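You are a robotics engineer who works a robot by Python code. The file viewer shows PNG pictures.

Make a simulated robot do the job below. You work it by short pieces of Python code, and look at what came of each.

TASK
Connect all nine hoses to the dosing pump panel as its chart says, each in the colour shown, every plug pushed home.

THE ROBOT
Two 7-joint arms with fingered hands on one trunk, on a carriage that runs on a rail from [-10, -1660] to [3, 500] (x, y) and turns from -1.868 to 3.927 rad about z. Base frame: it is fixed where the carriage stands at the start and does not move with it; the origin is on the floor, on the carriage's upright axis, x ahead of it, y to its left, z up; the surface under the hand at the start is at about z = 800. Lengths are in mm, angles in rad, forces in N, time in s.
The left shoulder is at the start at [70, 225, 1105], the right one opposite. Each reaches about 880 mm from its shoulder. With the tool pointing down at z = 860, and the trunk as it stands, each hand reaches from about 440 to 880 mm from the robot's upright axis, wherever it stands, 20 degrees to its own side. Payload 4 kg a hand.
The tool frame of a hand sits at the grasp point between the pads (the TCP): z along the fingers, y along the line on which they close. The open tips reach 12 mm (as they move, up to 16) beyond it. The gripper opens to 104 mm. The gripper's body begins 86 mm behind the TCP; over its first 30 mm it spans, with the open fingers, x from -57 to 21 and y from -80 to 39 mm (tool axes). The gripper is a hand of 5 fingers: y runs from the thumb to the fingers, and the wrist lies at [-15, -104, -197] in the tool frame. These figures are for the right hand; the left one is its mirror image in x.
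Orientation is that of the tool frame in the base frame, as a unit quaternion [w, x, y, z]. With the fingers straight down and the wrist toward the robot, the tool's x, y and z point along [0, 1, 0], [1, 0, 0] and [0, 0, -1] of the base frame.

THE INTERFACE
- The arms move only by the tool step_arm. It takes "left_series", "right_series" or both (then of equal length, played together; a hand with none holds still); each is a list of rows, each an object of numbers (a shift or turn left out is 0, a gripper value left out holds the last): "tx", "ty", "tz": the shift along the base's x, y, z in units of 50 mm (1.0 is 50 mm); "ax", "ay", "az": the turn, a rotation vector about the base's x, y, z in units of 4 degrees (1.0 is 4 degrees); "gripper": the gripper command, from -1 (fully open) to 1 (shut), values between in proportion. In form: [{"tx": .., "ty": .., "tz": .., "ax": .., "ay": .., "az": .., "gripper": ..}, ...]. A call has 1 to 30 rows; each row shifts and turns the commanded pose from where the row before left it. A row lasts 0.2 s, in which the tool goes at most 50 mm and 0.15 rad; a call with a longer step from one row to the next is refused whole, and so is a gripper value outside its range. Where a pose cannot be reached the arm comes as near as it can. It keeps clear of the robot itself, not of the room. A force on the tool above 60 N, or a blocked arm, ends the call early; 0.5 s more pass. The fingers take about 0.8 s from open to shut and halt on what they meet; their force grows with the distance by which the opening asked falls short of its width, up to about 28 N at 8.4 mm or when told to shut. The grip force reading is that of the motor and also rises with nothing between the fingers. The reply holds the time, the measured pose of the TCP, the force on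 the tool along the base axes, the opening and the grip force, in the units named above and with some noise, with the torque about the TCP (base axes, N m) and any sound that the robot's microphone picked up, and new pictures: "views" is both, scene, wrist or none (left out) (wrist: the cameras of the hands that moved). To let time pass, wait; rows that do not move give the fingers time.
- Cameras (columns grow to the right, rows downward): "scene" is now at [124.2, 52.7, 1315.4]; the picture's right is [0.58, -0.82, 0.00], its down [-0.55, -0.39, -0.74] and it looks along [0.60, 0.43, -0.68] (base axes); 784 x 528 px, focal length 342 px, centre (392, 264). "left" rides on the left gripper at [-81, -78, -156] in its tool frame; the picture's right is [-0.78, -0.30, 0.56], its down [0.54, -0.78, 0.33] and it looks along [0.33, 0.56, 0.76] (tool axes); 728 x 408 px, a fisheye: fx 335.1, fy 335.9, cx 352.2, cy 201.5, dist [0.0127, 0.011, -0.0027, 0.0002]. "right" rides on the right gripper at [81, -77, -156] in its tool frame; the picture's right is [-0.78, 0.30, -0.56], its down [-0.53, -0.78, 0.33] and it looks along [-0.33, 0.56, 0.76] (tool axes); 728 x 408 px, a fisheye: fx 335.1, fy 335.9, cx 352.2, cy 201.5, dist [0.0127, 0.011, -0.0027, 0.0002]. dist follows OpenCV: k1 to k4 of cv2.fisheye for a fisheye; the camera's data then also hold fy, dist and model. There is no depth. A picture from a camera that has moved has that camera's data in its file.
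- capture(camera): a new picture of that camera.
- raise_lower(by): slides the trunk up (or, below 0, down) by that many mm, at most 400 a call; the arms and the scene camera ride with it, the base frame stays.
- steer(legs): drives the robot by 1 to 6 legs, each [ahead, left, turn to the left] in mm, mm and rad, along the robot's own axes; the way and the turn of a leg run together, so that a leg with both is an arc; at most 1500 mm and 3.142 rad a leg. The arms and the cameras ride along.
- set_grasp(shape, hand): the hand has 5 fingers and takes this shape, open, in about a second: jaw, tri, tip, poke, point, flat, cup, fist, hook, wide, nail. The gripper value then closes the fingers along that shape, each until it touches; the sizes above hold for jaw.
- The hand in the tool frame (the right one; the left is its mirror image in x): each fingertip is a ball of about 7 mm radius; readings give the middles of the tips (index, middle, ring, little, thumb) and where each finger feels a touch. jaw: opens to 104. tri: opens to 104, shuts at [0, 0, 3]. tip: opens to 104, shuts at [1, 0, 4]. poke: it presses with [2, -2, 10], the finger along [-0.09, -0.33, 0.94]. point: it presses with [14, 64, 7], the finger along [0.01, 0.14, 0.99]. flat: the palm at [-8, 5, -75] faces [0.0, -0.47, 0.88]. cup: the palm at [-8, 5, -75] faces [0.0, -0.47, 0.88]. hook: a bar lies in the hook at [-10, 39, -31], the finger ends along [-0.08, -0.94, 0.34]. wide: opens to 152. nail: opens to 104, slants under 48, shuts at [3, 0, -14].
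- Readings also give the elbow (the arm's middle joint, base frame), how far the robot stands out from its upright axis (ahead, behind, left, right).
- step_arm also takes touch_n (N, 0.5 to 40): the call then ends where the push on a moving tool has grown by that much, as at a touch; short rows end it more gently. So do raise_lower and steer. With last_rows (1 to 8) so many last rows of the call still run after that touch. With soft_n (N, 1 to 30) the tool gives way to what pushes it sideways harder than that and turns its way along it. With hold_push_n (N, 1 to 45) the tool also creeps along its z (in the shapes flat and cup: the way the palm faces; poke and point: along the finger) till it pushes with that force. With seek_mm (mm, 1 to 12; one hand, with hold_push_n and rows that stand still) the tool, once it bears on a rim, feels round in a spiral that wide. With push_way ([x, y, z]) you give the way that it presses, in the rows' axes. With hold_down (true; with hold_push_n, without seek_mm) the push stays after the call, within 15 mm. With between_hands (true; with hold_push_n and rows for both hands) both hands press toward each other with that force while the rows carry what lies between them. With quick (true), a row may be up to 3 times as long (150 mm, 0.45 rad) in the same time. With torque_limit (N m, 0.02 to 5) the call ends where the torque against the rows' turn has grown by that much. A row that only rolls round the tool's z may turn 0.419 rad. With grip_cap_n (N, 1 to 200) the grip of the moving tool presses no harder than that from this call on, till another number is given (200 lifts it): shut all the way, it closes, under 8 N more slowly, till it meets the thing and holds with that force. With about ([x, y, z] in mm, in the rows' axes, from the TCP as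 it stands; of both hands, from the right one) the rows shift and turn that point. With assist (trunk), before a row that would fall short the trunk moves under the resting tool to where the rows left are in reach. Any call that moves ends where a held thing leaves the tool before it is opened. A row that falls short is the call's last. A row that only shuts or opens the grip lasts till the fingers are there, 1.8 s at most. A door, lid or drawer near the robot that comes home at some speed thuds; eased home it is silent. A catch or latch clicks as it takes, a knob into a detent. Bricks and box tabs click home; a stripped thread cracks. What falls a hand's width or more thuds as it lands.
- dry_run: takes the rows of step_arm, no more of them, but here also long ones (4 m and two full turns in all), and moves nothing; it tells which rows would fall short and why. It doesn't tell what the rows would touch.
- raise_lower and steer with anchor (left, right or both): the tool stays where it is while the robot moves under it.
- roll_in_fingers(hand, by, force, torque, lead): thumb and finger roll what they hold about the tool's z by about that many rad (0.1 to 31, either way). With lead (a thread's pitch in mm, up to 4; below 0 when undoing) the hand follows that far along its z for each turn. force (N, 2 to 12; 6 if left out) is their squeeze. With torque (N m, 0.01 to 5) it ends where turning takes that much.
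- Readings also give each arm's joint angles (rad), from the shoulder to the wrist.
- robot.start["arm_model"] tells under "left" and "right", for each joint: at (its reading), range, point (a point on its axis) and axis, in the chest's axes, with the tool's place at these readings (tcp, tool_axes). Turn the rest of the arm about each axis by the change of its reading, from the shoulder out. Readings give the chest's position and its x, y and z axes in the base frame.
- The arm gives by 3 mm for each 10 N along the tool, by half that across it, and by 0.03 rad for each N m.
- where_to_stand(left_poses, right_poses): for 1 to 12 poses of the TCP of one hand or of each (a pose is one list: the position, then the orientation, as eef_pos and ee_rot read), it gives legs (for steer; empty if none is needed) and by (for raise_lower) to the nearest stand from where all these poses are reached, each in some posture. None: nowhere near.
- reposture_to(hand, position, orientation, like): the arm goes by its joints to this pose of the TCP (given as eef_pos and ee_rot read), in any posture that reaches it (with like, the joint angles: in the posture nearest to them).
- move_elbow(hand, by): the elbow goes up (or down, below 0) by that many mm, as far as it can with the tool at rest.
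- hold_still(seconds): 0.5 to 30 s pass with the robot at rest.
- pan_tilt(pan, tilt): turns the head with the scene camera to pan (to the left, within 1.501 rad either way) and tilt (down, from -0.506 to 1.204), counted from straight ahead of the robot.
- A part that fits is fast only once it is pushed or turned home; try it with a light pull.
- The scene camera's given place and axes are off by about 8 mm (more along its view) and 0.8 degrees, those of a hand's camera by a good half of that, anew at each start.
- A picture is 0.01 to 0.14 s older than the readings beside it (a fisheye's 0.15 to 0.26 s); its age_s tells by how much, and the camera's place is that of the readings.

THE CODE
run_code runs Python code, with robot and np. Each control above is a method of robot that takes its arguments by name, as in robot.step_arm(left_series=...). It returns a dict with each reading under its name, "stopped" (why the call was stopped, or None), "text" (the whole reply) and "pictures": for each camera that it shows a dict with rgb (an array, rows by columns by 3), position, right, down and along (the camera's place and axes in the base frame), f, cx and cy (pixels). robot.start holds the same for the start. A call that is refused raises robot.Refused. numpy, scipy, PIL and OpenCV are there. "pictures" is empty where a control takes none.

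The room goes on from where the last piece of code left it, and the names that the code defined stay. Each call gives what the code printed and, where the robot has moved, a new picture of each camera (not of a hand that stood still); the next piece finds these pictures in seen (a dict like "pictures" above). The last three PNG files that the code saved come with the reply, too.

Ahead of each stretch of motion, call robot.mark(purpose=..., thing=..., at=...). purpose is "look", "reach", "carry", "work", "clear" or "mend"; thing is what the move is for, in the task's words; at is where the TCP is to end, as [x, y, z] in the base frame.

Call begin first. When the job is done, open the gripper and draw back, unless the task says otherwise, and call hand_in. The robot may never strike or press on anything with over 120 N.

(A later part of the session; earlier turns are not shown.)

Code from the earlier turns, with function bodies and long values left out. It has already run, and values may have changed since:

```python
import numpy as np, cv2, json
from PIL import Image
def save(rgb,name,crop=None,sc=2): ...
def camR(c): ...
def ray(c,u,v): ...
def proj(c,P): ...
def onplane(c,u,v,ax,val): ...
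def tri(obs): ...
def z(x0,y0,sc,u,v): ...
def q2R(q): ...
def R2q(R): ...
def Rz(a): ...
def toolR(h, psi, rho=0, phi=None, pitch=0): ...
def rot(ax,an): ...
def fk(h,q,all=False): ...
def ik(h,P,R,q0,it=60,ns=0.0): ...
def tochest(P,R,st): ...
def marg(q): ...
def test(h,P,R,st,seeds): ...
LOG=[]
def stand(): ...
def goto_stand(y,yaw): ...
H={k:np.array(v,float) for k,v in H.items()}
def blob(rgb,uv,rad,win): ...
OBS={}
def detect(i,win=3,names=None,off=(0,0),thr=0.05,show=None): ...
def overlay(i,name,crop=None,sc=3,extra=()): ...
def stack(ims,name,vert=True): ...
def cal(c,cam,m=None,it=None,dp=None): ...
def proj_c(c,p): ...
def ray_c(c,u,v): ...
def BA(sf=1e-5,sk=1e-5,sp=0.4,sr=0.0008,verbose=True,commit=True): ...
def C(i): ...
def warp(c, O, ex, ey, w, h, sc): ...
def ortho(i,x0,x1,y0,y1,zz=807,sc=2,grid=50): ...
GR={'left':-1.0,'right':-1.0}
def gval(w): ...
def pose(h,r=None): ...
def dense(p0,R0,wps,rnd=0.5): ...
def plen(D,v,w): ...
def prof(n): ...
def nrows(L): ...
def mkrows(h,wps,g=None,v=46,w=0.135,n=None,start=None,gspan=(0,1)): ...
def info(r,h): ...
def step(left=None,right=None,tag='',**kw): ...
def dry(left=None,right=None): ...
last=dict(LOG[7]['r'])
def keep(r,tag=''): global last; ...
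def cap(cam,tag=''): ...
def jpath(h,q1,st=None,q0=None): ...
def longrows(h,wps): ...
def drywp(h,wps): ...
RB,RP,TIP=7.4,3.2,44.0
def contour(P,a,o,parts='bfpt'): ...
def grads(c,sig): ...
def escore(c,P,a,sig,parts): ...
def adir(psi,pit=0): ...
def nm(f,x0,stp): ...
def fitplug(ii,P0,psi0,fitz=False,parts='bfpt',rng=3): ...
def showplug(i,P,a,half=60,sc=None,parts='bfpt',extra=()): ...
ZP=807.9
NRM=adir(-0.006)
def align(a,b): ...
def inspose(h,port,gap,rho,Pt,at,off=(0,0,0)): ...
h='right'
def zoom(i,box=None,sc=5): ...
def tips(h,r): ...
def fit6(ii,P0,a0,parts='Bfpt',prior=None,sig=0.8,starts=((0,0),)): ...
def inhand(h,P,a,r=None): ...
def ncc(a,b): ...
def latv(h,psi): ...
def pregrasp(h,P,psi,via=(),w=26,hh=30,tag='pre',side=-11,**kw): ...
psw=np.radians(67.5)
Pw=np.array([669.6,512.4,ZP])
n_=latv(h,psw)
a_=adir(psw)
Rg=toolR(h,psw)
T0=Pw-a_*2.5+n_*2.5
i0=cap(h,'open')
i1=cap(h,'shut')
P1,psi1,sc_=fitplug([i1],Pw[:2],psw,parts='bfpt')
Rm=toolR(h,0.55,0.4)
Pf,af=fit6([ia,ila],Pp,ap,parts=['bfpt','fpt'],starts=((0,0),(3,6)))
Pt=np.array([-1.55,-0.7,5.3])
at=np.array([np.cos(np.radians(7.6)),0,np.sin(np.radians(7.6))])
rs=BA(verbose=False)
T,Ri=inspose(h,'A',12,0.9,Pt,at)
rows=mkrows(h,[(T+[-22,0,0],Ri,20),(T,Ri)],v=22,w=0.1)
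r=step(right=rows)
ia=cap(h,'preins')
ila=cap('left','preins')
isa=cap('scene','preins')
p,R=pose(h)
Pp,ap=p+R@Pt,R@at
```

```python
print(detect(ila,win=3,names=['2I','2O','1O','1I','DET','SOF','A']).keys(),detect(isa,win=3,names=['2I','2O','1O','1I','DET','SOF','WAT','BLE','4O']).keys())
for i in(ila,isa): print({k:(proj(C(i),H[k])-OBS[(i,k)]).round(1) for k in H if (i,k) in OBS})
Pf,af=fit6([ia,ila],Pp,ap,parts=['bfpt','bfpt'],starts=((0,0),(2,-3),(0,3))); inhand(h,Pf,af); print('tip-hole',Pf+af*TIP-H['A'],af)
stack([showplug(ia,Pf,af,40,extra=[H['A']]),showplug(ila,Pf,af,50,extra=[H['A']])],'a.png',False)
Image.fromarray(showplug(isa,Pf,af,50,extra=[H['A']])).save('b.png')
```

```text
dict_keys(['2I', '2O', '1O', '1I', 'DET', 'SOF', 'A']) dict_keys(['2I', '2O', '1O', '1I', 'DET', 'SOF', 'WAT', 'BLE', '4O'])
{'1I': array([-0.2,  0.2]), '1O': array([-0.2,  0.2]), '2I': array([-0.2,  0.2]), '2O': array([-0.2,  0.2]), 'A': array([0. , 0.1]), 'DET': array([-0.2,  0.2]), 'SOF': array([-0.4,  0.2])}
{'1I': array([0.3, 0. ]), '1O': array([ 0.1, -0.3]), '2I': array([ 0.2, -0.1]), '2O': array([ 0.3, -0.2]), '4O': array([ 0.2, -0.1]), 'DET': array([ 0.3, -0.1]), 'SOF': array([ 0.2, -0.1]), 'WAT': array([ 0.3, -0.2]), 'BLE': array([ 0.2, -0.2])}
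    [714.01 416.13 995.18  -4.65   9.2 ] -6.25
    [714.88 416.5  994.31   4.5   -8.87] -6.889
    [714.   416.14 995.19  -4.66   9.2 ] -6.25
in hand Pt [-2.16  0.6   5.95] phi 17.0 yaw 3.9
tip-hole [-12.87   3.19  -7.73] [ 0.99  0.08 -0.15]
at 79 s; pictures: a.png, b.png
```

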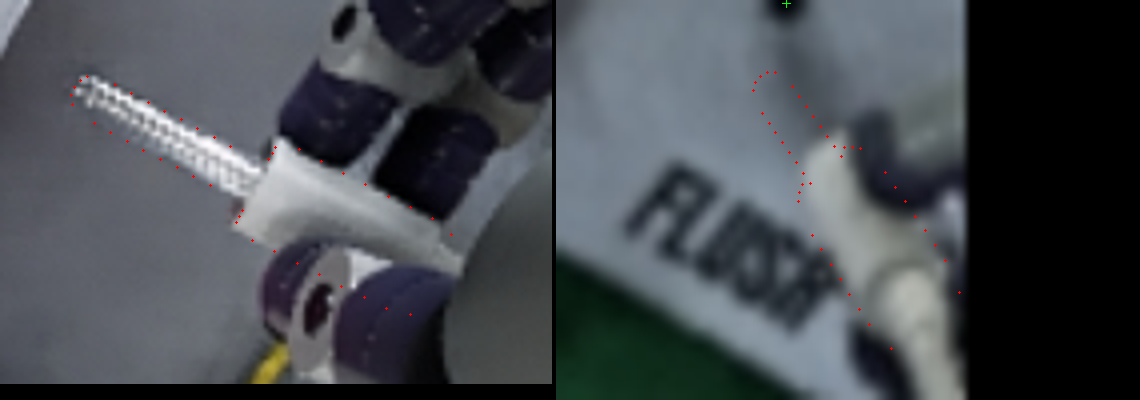

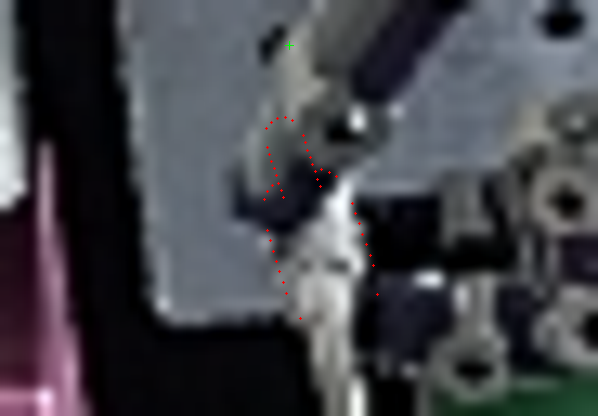

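```python
robot.mark(purpose="work",thing="white hose plug into manifold port A",at=[758,412,998])
def lin(d,n): d=np.array(d,float)/50/n; return [dict(tx=float(d[0]),ty=float(d[1]),tz=float(d[2])) for _ in range(n)]
def depth(h,port,Pt,at):
    p,R=pose(h); return (p+R@Pt+R@at*TIP-H[port])
r=step(right=lin(NRM*38+[0,-0.3,0],16),touch_n=4); print(r.get('right_touch'),depth(h,'A',Pt,at))
ia=cap(h,'ins'); ila=cap('left','ins')
p,R=pose(h); Pp,ap=p+R@Pt,R@at
stack([showplug(ia,Pp,ap,50,extra=[H['A']]),showplug(ila,Pp,ap,50,extra=[H['A']])],'a.png',False)
```

```text
right t 81.2 p [727.6, 411.1, 998.5] F [0.2, -0.6, -0.2] T [0.0, 0.0, -0.01] w 9.0 gf 16.0 q [ 0.95  0.54 -0.46  1.31  0.93 -1.8   2.33] elb [438.5, 169.3, 1068.8] stop: stopped in row 8 (right hand): the force on the tool changed by as much as was asked; the commanded pose now lies on the row's line, as far along as the tool got
    ['right_touch: [[6.9, 4.7, 6.4], [-9.4, 5.9, 3.8], -, -, [0.2, -6.9, 5.2]]', "right joints allow a turn about the tool's z of: [1.396, -1.92]", "stopped in row 8 (right hand): the force on the tool changed by as much as was asked; the commanded pose now lies on the row's line, as far along as the tool got"]
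[[6.9, 4.7, 6.4], [-9.4, 5.9, 3.8], None, None, [0.2, -6.9, 5.2]] [-0.29 -1.2   0.4 ]
at 82 s; pictures: scene, right, a.png
```

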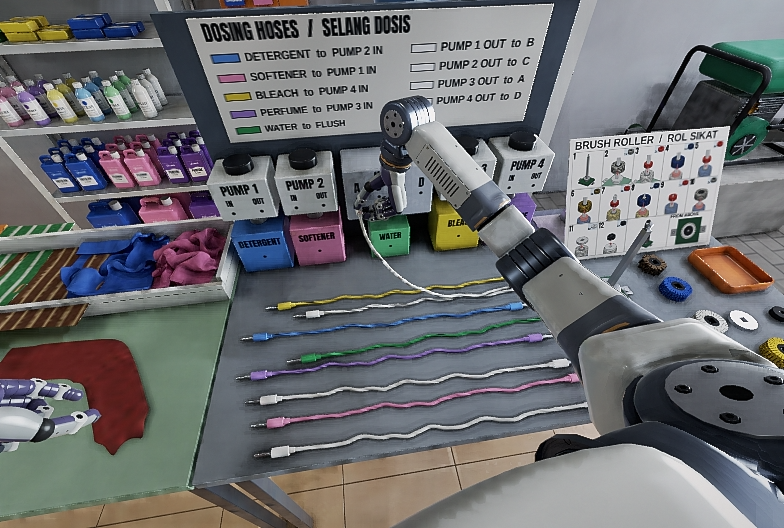

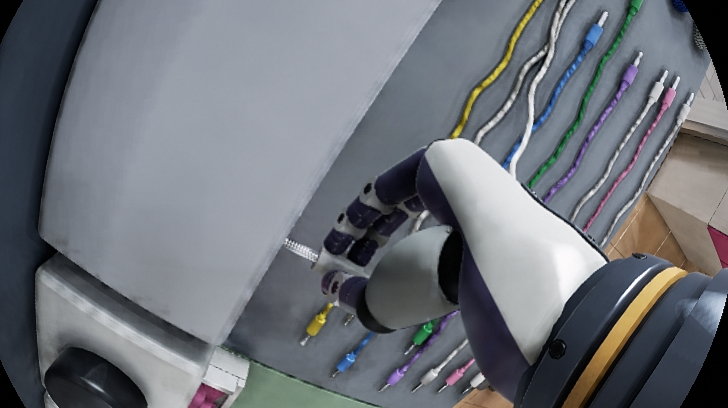

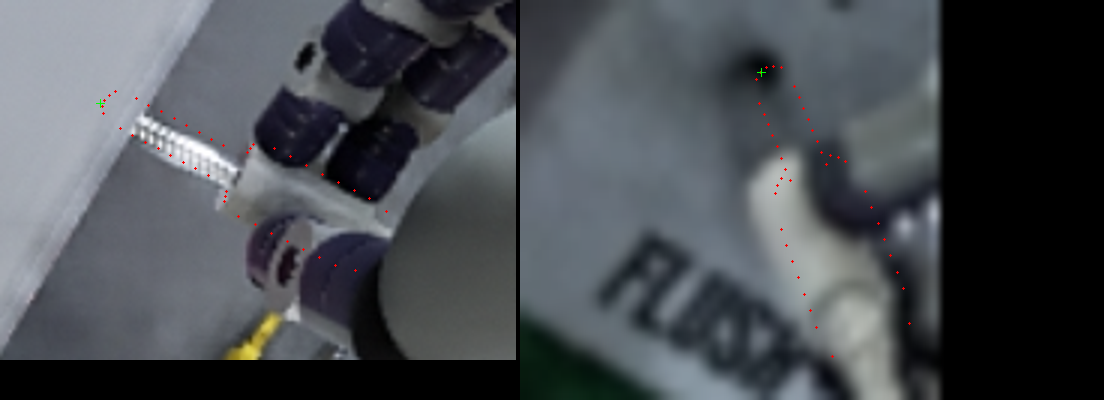

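```python
def enh(i,P,hw=22,sc=14,n=1,extra=(),model=None):
    c=C(i); uv=proj(c,P); x0,y0=int(uv[0]-hw),int(uv[1]-hw)
    im=np.asarray(c['rgb'],np.float32)
    for k in range(n-1): im=im+np.asarray(robot.capture(camera=LOG[i]['cam'])['pictures'][LOG[i]['cam']]['rgb'],np.float32)
    im=np.pad(im/n,((60,60),(60,60),(0,0)),mode='edge')[y0+60:y0+60+2*hw,x0+60:x0+60+2*hw]
    im=cv2.resize(im,None,fx=sc,fy=sc,interpolation=cv2.INTER_CUBIC); lo,hi=np.percentile(im,[3,93]); im=np.ascontiguousarray(np.clip((im-lo)/(hi-lo)*255,0,255).astype(np.uint8))
    f=lambda p:(int(round((p[0]-x0+.5)*sc-.5)),int(round((p[1]-y0+.5)*sc-.5)))
    for E in extra: cv2.drawMarker(im,f(proj(c,np.array(E,float))),(0,255,0),cv2.MARKER_CROSS,9,1)
    if model is not None:
        for p in proj(c,contour(*model,c['position'],'bfpt')[0]): cv2.circle(im,f(p),1,(255,0,0),-1)
    return im
ipre=[j for j in range(len(LOG)) if LOG[j]['tag']=='preins' and LOG[j]['cam']=='left'][-1]
isa=cap('scene','ins')
A_=H['A']; ex=[A_,A_+[0,10,0],A_+[0,0,10],A_+[-30,0,0],A_+[-58,0,0]]
stack([enh(ipre,A_+[-30,0,0],26,13,extra=ex),enh(ila,A_+[-30,0,0],26,13,n=4,extra=ex)],'a.png',False)
stack([enh(isa,A_+[-30,0,0],22,13,extra=ex),zoom(ia)],'b.png',False)
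```

```text
at 83 s; pictures: a.png, b.png
```

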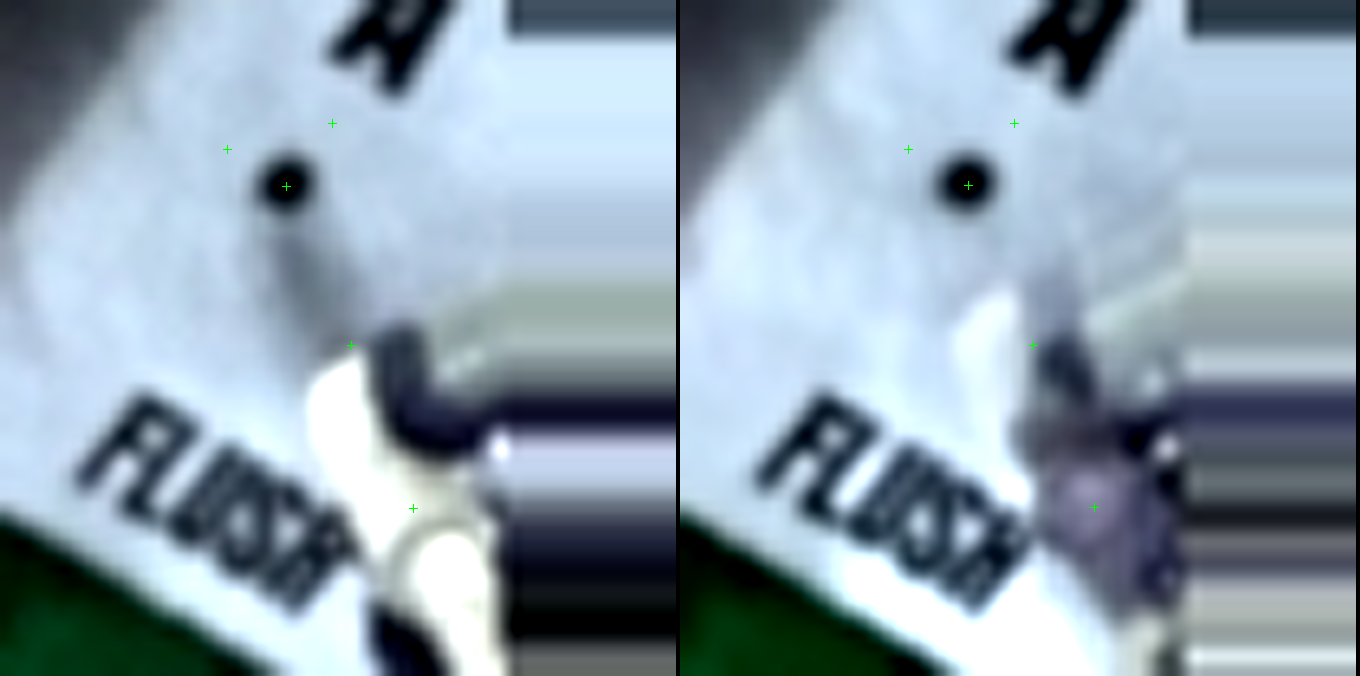

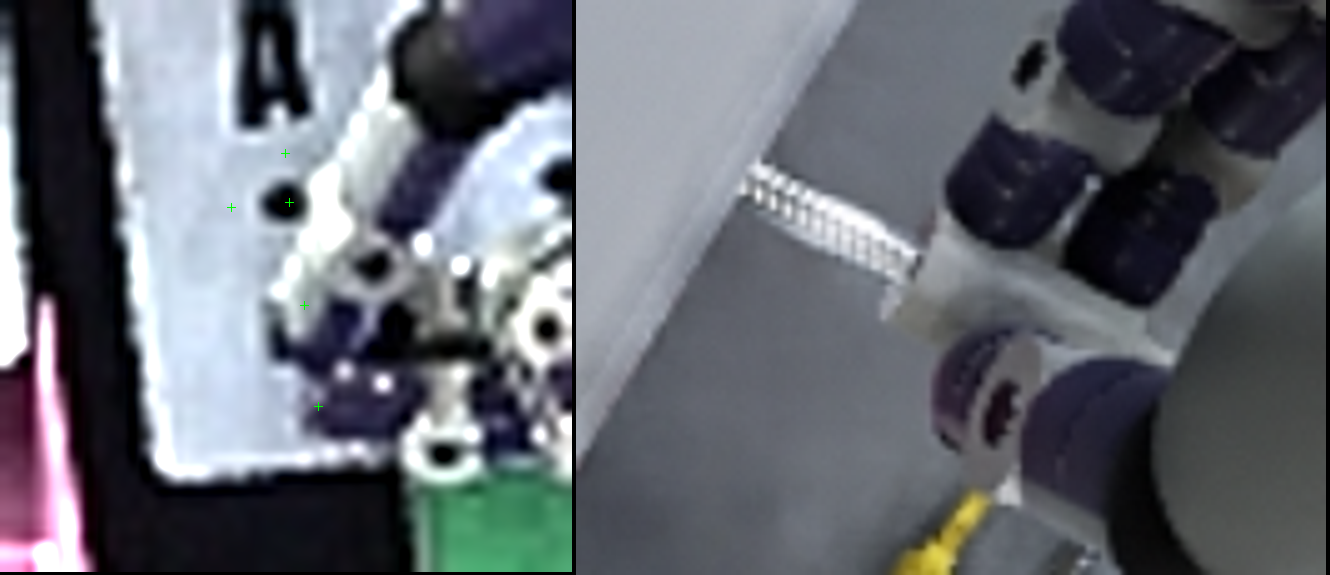

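```python
r=keep(robot.hold_still(seconds=0.5)); print(r['text'])
```

```text
time: 83.3
left_eef_pos: [350.0, 789.4, 1028.1]
left_ee_rot: [0.257, 0.361, 0.89, -0.103]
left_ft_force: [0.1, -0.5, 0.2]
left_mean force: [-0.02, 0.0, -0.52]
left_wrist_torque: [0.04, 0.02, 0.03]
left_gripper_width: 28.4
left_finger_force: 0.0
left_shape: tip
left_fingertips: [[0.4, 21.2, 3.8], [9.1, -3.7, -47.4], [24.7, -6.7, -55.6], [35.6, -9.4, -61.7], [-0.1, -21.8, 2.4]]
left_joint angles: [0.578, 1.318, -0.688, 2.512, 0.688, -1.194, 1.819]
left_elbow: [-59.7, 993.6, 1154.3]
right_eef_pos: [727.9, 411.2, 998.4]
right_ee_rot: [-0.435, 0.898, -0.033, 0.061]
right_ft_force: [0.3, 0.3, -1.3]
right_mean force: [-0.22, 0.03, -0.05]
right_wrist_torque: [0.0, 0.04, 0.02]
right_gripper_width: 0.0
right_finger_force: 15.9
right_shape: tri
right_fingertips: [[7.8, 4.7, 3.7], [-8.4, 2.4, 3.0], [-25.4, -7.6, -58.7], [-36.1, -8.1, -65.4], [0.8, -1.6, 2.5]]
right_joint angles: [0.951, 0.543, -0.456, 1.304, 0.925, -1.798, 2.328]
right_elbow: [438.5, 169.3, 1068.8]
trunk travel left (down, up): [-722.0, 218.0]
robot x, y, heading: [1.7, 430.2, 0.348]
stands out: [694.0, 919.0, 623.0, 2210.0]
chest position: [3.2, 430.7, 1227.5]
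chest axes: [[0.9401, 0.341, 0.0], [-0.341, 0.9401, 0.0], [0.0, 0.0, 1.0]]
head pan, tilt: [-0.497, 0.799]
at 83 s; pictures: scene, right
```

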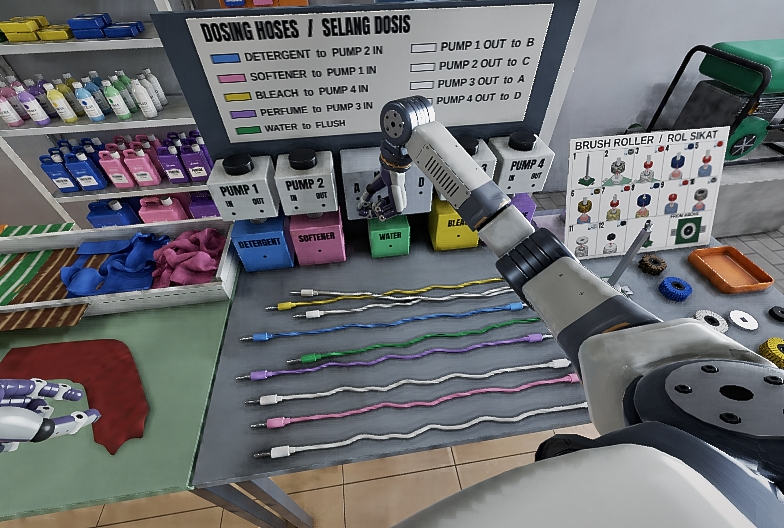

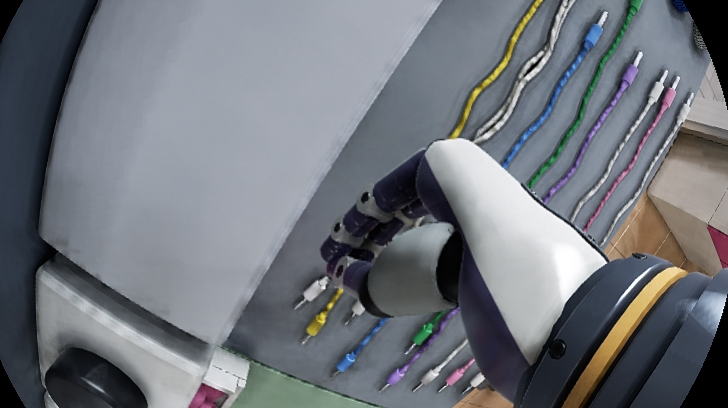

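```python
il_=cap('left','drop3'); is_=cap('scene','drop3'); ir_=cap('right','drop3')
Pw,psw,sc_=fitplug([il_,is_],(672,568,808),np.radians(80),fitz=False,rng=6); print(Pw,np.degrees(psw),sc_)
stack([ortho(il_,590,730,400,680,808,3,20),ortho(is_,480,780,-160,760,807,1.6)],'a.png')
```

```text
[674.52 560.56 808.  ] 80.13074356555572 5.113964369322171
at 83 s; pictures: a.png
```

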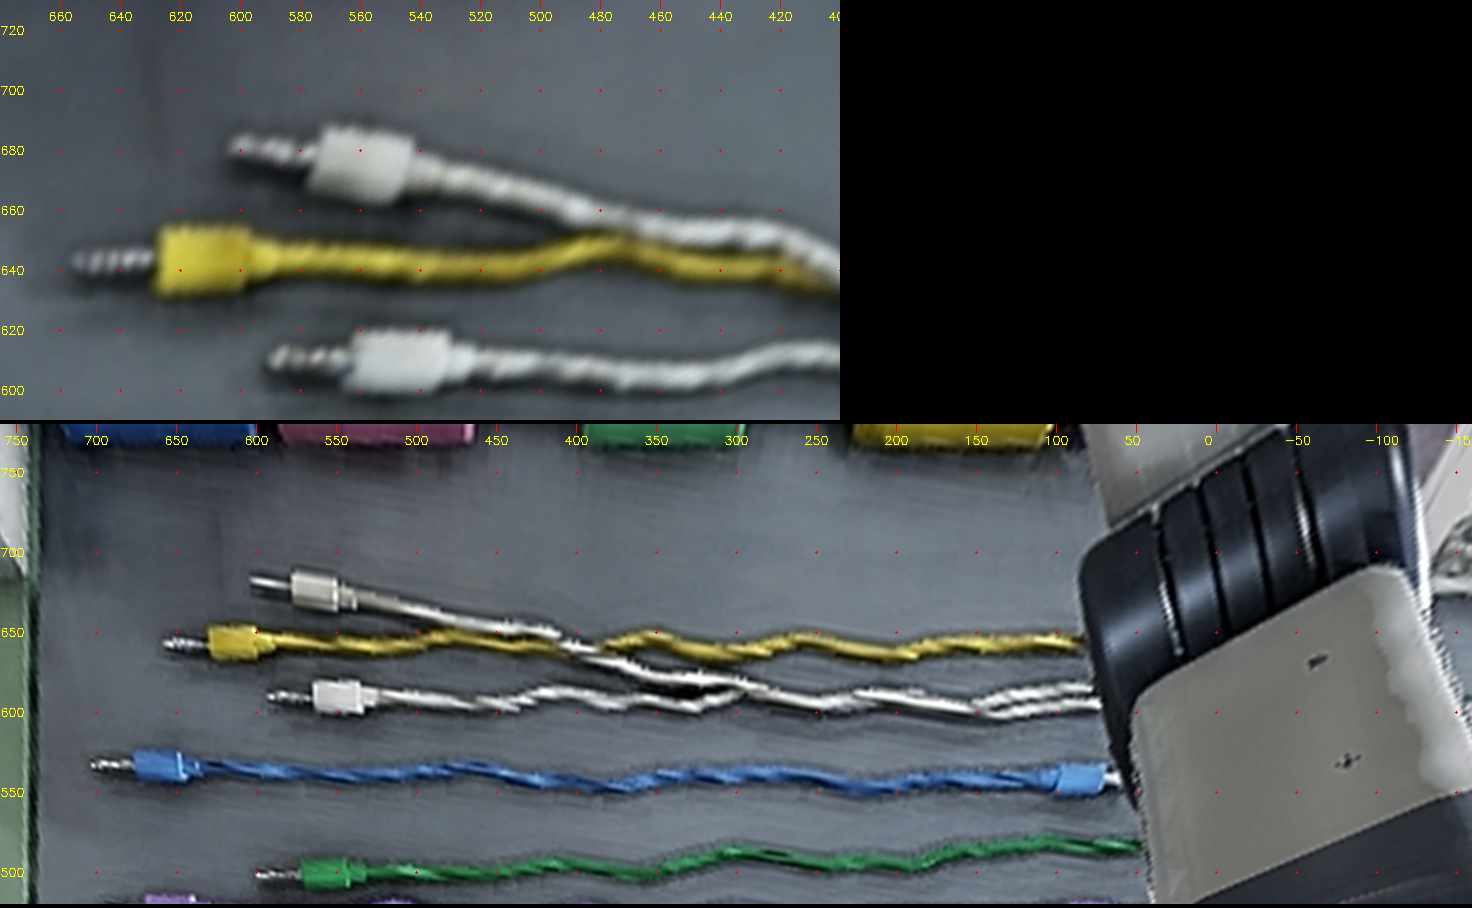

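```python
PHI=np.radians(2); F32=np.radians(32)
robot.mark(purpose="mend",thing="dropped white hose plug",at=[674,558,811])
GR['right']=1.0
def prerows(h,P,psi,via=(),w=24,hh=30,side=-6,**kw):
    Rg=toolR(h,psi); T=np.array([P[0],P[1],ZP+4+hh])-adir(psi)*3+side*latv(h,psi)
    return mkrows(h,list(via)+[(T+[0,0,45],Rg,45),(T,Rg)],g=gval(w),gspan=(0,0.6),**kw)
rr=prerows('right',Pw,psw,via=[((665,450,985),toolR('right',0.45,0.65),50)])
pl,Rl=pose('left')
rl=mkrows('left',[((440,760,1010),Rz(-0.3)@Rl)],n=len(rr))
print([l for l in dry(left=rl,right=rr)['text'].split('\n') if 'fingertips' not in l])
step(left=rl,right=rr); ip=cap('right','pre'); ibg=cap('left','bg')
print(detect(ip,win=5,names=['DET','SOF']).keys(),detect(ibg,win=4,names=['1I','1O','2I','2O','A','B','C','D','F']).keys())
Pw,psw,sc_=fitplug([ip],Pw[:2],psw); print(Pw,np.degrees(psw),sc_,last['right_fingertips'])
Image.fromarray(showplug(ip,Pw,adir(psw))).save('a.png')
```

```text
['every row is in reach']
left t 86.9 p [440.2, 757.8, 1007.9] F [0.6, -0.4, -0.5] T [0.01, -0.01, -0.04] w 28.4 gf 0.0 q [ 0.74  1.01 -0.79  2.19  0.84 -1.1   1.36] elb [26.7, 979.6, 1092.3] stop: None
    ["left joints allow a turn about the tool's z of: [0.698, -1.92]", "right joints allow a turn about the tool's z of: [1.047, -2.269]"]
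right t 86.9 p [667.9, 558.6, 840.7] F [-0.4, -0.2, -0.8] T [0.0, -0.03, 0.03] w 23.5 gf 0.1 q [ 1.06  0.32 -1.32  1.28  0.44 -1.4   1.52] elb [448.8, 254.4, 1070.0] stop: None
    ["left joints allow a turn about the tool's z of: [0.698, -1.92]", "right joints allow a turn about the tool's z of: [1.047, -2.269]"]
dict_keys(['DET', 'SOF']) dict_keys(['1I', '1O', '2I', '2O', 'A', 'B', 'C', 'D', 'F'])
[673.53 561.27 807.9 ] 81.76546651683171 4.771773583947997 [[9.0, 19.0, 4.1], [-8.5, 19.9, 4.8], [-25.1, -7.2, -55.1], [-35.9, -7.8, -62.0], [-0.4, -20.1, 3.4]]
at 87 s; pictures: scene, right, left, a.png
```

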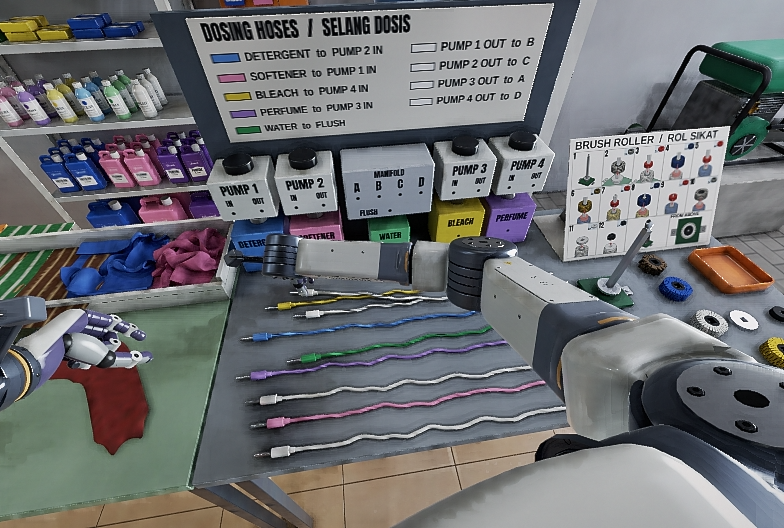

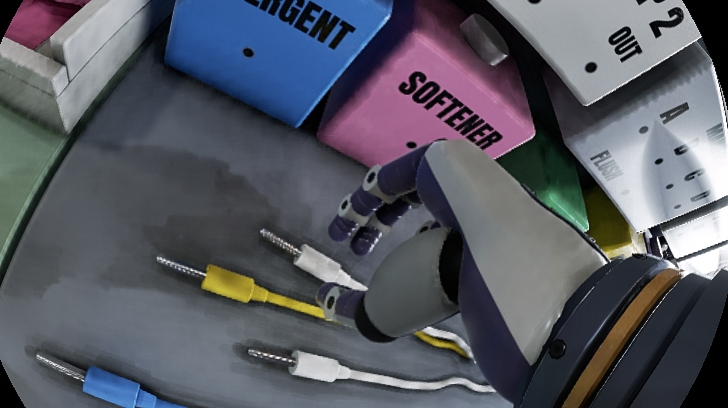

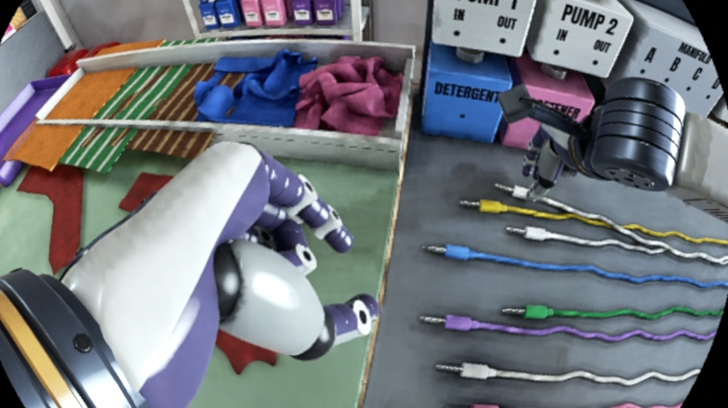

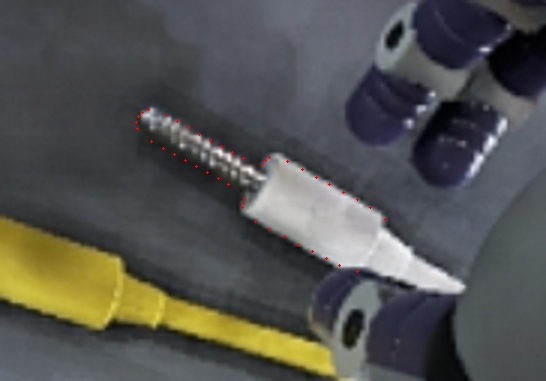

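```python
psw=np.radians(81); Pw=np.array([673.8,561.1,ZP]); n_=latv(h,psw); a_=adir(psw); Rg=toolR(h,psw)
T0=Pw-a_*2.5+n_*0.7; T0[2]=814.5
r=step(right=mkrows(h,[(T0+[0,0,12],Rg,8),(T0,Rg)],v=16))
r=step(right=[dict(tz=-0.03)]*6,touch_n=3); print(r.get('right_touch'))
i0=cap(h,'open'); P0_,ps0,sc_=fitplug([i0],Pw[:2],psw); Pt,at=inhand(h,P0_,adir(ps0))
if 0.5<Pt[0]<4:
    r=step(right=[dict(gripper=1.0)]+[{}],grip_cap_n=4,hold_push_n=3,push_way=[0,0,-1]); 
    r=step(right=[{}]*4,hold_push_n=16,push_way=[0,0,-1]); print(r['right_fingertips'])
    r=step(right=[dict(gripper=1.0)]+[{}],grip_cap_n=8,hold_push_n=16,push_way=[0,0,-1]); print(r['right_fingertips'])
    i1=cap(h,'shut'); P1,psi1,sc_=fitplug([i1],Pw[:2],psw,parts='bfpt'); Pt,at=inhand(h,P1,adir(psi1))
    stack([zoom(i0),zoom(i1)],'a.png',False)
```

```text
right t 88.1 p [675.2, 558.3, 813.1] F [-0.2, 0.7, -0.5] T [-0.01, 0.01, 0.0] w 23.5 gf 0.1 q [ 1.04  0.3  -1.36  1.2   0.44 -1.32  1.53] elb [445.7, 263.1, 1064.0] stop: None
    ["right joints allow a turn about the tool's z of: [1.047, -2.094]"]
right t 89.5 p [675.1, 560.1, 811.5] F [0.5, 0.4, 0.3] T [-0.04, -0.03, 0.01] w 24.2 gf 0.0 q [ 1.04  0.3  -1.35  1.19  0.43 -1.31  1.53] elb [444.6, 265.9, 1063.1] stop: stopped in row 4 (right hand): the force on the tool changed by as much as was asked; the commanded pose now lies on the row's line, as far along as the tool got
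    ['right_touch: [-, [-13.6, 17.2, 11.3], -, -, -]', "right joints allow a turn about the tool's z of: [1.047, -2.094]", "stopped in row 4 (right hand): the force on the tool changed by as much as was asked; the commanded pose now lies on the row's line, as far along as the tool got"]
[None, [-13.6, 17.2, 11.3], None, None, None]
in hand Pt [0.62 0.32 3.63] phi 2.3 yaw -0.6
right t 91.2 p [673.0, 557.9, 811.2] F [-0.4, 0.0, 2.0] T [0.0, 0.01, -0.01] w 10.2 gf 4.0 q [ 1.04  0.3  -1.35  1.19  0.43 -1.31  1.53] elb [444.6, 265.9, 1063.1] stop: None
    ['left_mean force: [0.08, -0.11, 0.12]', 'right_mean force: [0.07, 0.02, 2.82]', 'right_touch: [[8.6, 5.5, 4.8], [-9.4, 7.2, 7.4], -, -, [1.4, -9.8, 4.3]]', "right joints allow a turn about the tool's z of: [1.047, -2.094]"]
right t 92.2 p [673.4, 558.3, 810.9] F [-1.2, -1.5, 16.3] T [0.02, 0.16, 0.02] w 10.3 gf 3.8 q [ 1.04  0.29 -1.35  1.18  0.43 -1.3   1.52] elb [442.7, 263.7, 1062.1] stop: None
    ['left_mean force: [0.12, 0.07, -0.21]', 'right_mean force: [-1.12, -1.74, 11.76]', 'right_touch: [[8.2, 7.4, 6.1], [-11.0, 8.0, 8.2], -, -, [1.9, -15.5, 8.5]]', "right joints allow a turn about the tool's z of: [0.873, -2.094]"]
[[9.1, 11.5, 3.4], [-9.2, 10.9, 3.7], [-24.7, -6.2, -61.8], [-36.9, -6.9, -68.3], [0.3, -14.6, 3.1]]
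right t 93.0 p [675.2, 560.7, 811.8] F [-1.7, -2.0, 16.1] T [0.0, 0.17, 0.05] w 10.9 gf 7.9 q [ 1.04  0.29 -1.35  1.18  0.43 -1.3   1.52] elb [442.7, 263.7, 1062.1] stop: None
    ['left_mean force: [-0.13, -0.18, -0.18]', 'right_mean force: [-1.53, -1.83, 16.06]', 'right_touch: [[7.5, 7.8, 6.1], [-10.9, 7.1, 6.8], -, -, [2.3, -14.1, 7.8]]', "right joints allow a turn about the tool's z of: [0.873, -2.094]"]
[[9.1, 11.5, 3.4], [-9.1, 11.8, 2.9], [-25.4, -4.8, -64.1], [-36.9, -5.9, -70.3], [-0.7, -13.7, 3.5]]
in hand Pt [ 0.79 -2.68  3.94] phi 2.5 yaw -2.9
at 93 s; pictures: scene, right, a.png
```

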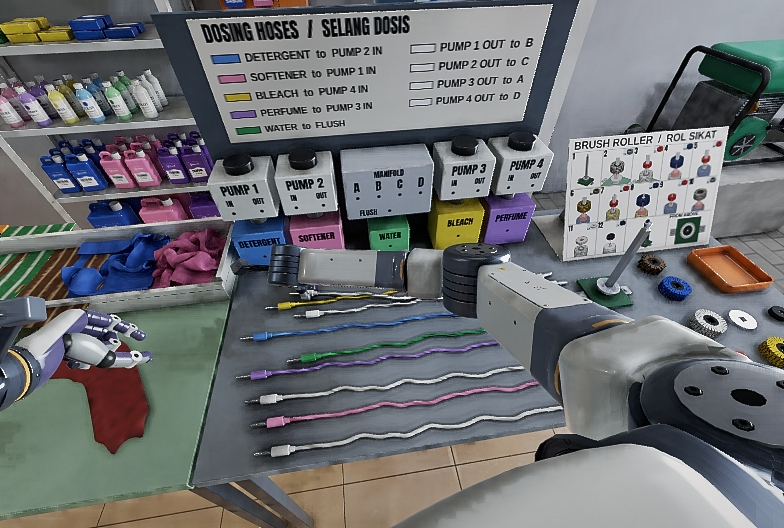

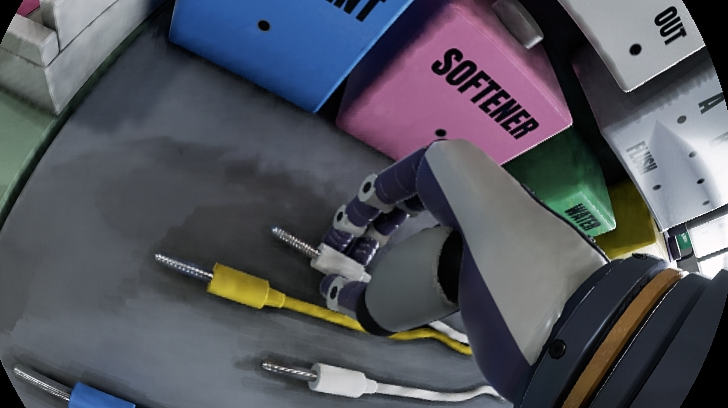

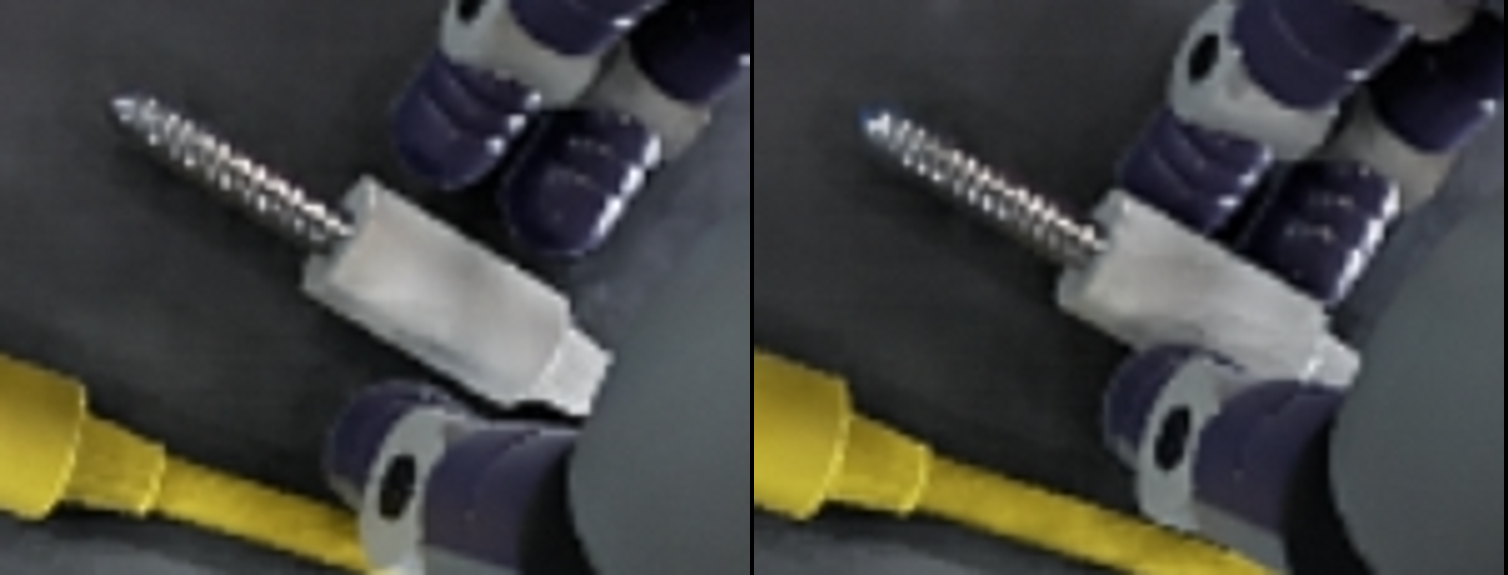

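```python
robot.mark(purpose="carry",thing="white hose plug to manifold port A",at=[756,412,998])
Pt=np.array([0.8,-1.5,4.2]); at=np.array([np.cos(PHI),-0.03,np.sin(PHI)]); at/=np.linalg.norm(at)
p,R=pose(h); T,Ri=inspose(h,'A',45,0.9,Pt,at)
rows=mkrows(h,[(p+[0,0,40],R,35),(T,Ri)],v=36,w=0.135)
print(len(rows),dry(right=rows)['text'].split('\n')[0])
r=step(right=rows); print(r['right_fingertips'])
ia=cap(h,'preins'); ila=cap('left','preins')
p,R=pose(h); Pp,ap=p+R@Pt,R@at
for i in(ia,ila):
    detect(i,win=5 if i==ia else 3,names=['2I','2O','1O','A','B','C','D','F','SOF','DET']); print({k:(proj(C(i),H[k])-OBS[(i,k)]).round(1) for k in H if (i,k) in OBS})
Pf,af=fit6([ia,ila],Pp,ap,parts=['bfpt','bfpt'],starts=((0,0),(2,-3),(0,3))); inhand(h,Pf,af); print('tip-hole',Pf+af*TIP-H['A'],af)
stack([showplug(ia,Pf,af,60,extra=[H['A']]),showplug(ila,Pf,af,70,extra=[H['A']])],'a.png',False)
for e in LOG[-14:]: print(e['cam'],e['tag'],e['r']['chest position'],e['r']['robot x, y, heading'],np.array(e['r']['chest axes'])[0]*1000,e['r']['left_eef_pos'])
```

```text
15 every row is in reach
right t 96.4 p [680.4, 411.9, 988.2] F [0.3, 0.0, 0.1] T [-0.04, 0.0, 0.01] w 10.1 gf 8.0 q [ 0.94  0.65 -0.58  1.42  1.14 -1.8   2.41] elb [431.2, 132.8, 1074.8] stop: None
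    ['right_touch: [[7.8, 7.1, 4.5], [-8.9, 6.5, 3.5], -, -, [0.9, -7.9, 2.8]]', "right joints allow a turn about the tool's z of: [0.873, -1.92]"]
[[8.4, 10.5, 3.7], [-9.1, 11.9, 3.7], [-24.6, -3.6, -66.5], [-37.0, -4.5, -70.7], [0.7, -14.5, 3.6]]
{'DET': array([-3.4, -3.3]), 'SOF': array([-4.4, -2.7])}
{'1O': array([0.7, 0.1]), '2I': array([0.6, 0. ]), '2O': array([ 0.5, -0. ]), 'A': array([ 0.6, -0.1]), 'B': array([ 0.5, -0.1]), 'C': array([-0.5,  0.1]), 'F': array([ 0.8, -1.1]), 'DET': array([0.8, 0.1]), 'SOF': array([ 0.4, -0.1])}
    [677.   414.45 985.23   8.58   2.76] -5.509
    [680.72 414.51 984.47   0.59  -2.53] -7.121
    [681.04 414.56 985.44   2.35   8.62] -5.099
in hand Pt [0.23 1.31 4.36] phi 3.8 yaw -0.4
tip-hole [-46.41  -1.76 -12.72] [ 1.    0.01 -0.04]
left preins [3.4, 430.7, 1227.5] [1.7, 430.2, 0.348] [940.1 341.   -0.1] [350.1, 789.4, 1028.0]
scene preins [3.4, 430.7, 1227.5] [1.7, 430.2, 0.348] [940.1 341.   -0.1] [350.1, 789.4, 1028.0]
right ins [2.9, 430.6, 1227.5] [1.7, 430.2, 0.348] [940.1 341.    0.3] [349.8, 789.3, 1028.2]
left ins [2.9, 430.6, 1227.5] [1.7, 430.2, 0.348] [940.1 341.    0.3] [349.8, 789.3, 1028.2]
scene ins [2.9, 430.6, 1227.5] [1.7, 430.2, 0.348] [940.1 341.    0.3] [349.8, 789.3, 1028.2]
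left drop3 [3.2, 430.7, 1227.5] [1.7, 430.2, 0.348] [940.1 341.    0. ] [350.0, 789.4, 1028.1]
scene drop3 [3.2, 430.7, 1227.5] [1.7, 430.2, 0.348] [940.1 341.    0. ] [350.0, 789.4, 1028.1]
right drop3 [3.2, 430.7, 1227.5] [1.7, 430.2, 0.348] [940.1 341.    0. ] [350.0, 789.4, 1028.1]
right pre [3.3, 430.8, 1227.2] [1.7, 430.2, 0.348] [940.1 341.   -0.1] [440.2, 757.8, 1007.9]
left bg [3.3, 430.8, 1227.2] [1.7, 430.2, 0.348] [940.1 341.   -0.1] [440.2, 757.8, 1007.9]
right open [3.1, 430.7, 1226.9] [1.7, 430.2, 0.348] [940.1 341.    0.1] [439.9, 757.7, 1008.0]
right shut [0.1, 429.6, 1225.3] [1.7, 430.2, 0.348] [940.1 341.    2.4] [438.1, 758.5, 1008.7]
right preins [2.8, 428.9, 1225.9] [1.7, 430.2, 0.348] [940.1 341.    0. ] [440.4, 758.1, 1008.2]
left preins [2.8, 428.9, 1225.9] [1.7, 430.2, 0.348] [940.1 341.    0. ] [440.4, 758.1, 1008.2]
at 97 s; pictures: scene, right, a.png
```

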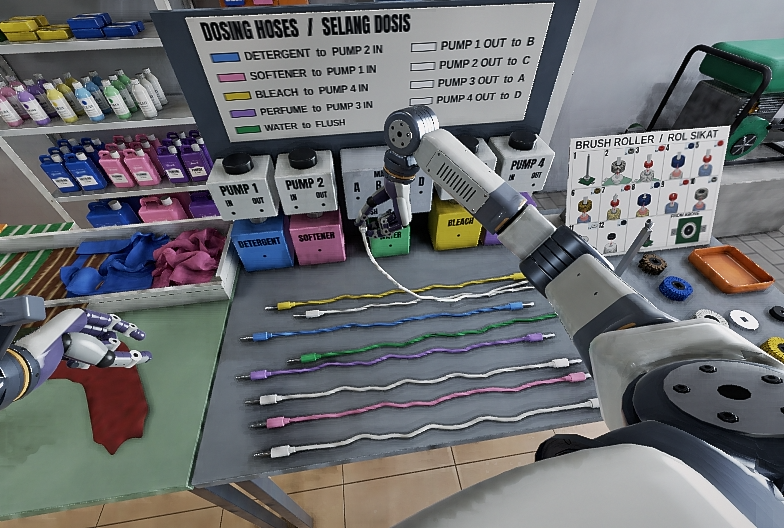

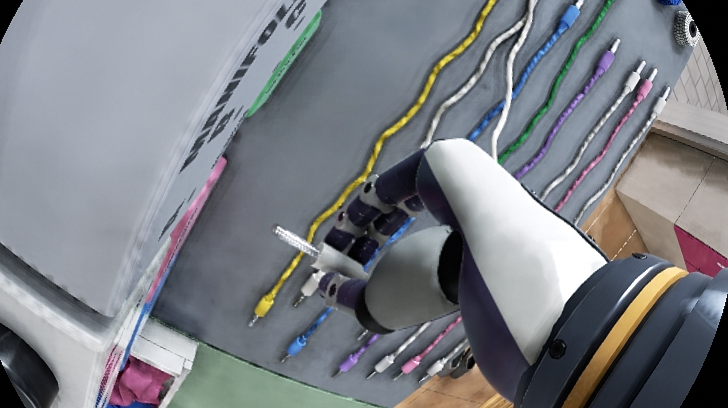

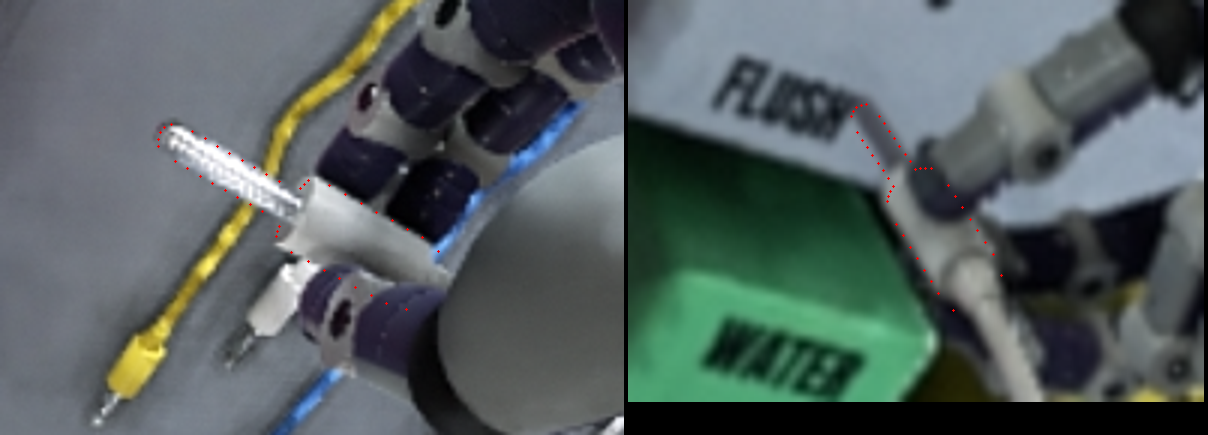

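```python
for k in [(ia,'DET'),(ia,'SOF'),(ila,'C'),(ila,'F')]: OBS.pop(k,None)
print(proj(C(ia),H['A']),proj(C(ia),H['B']),proj(C(ia),H['A']+[0,2,0]),proj(C(ia),H['A']+[2,0,0]))
im=np.hstack([enh(ia,H['A'],28,12,extra=[H['A'],H['A']+[0,10,0]]),enh(ia,H['B'],28,12,extra=[H['B'],H['F'],H['C']])]); Image.fromarray(im).save('a.png')
stack([enh(ia,Pf+af*20,45,8,model=(Pf,af)),enh(ila,Pf+af*20,28,12,model=(Pf,af))],'b.png',False)
```

```text
[189.59 196.21] [236.19 113.97] [188.01 199.32] [186.23 194.16]
at 97 s; pictures: a.png, b.png
```

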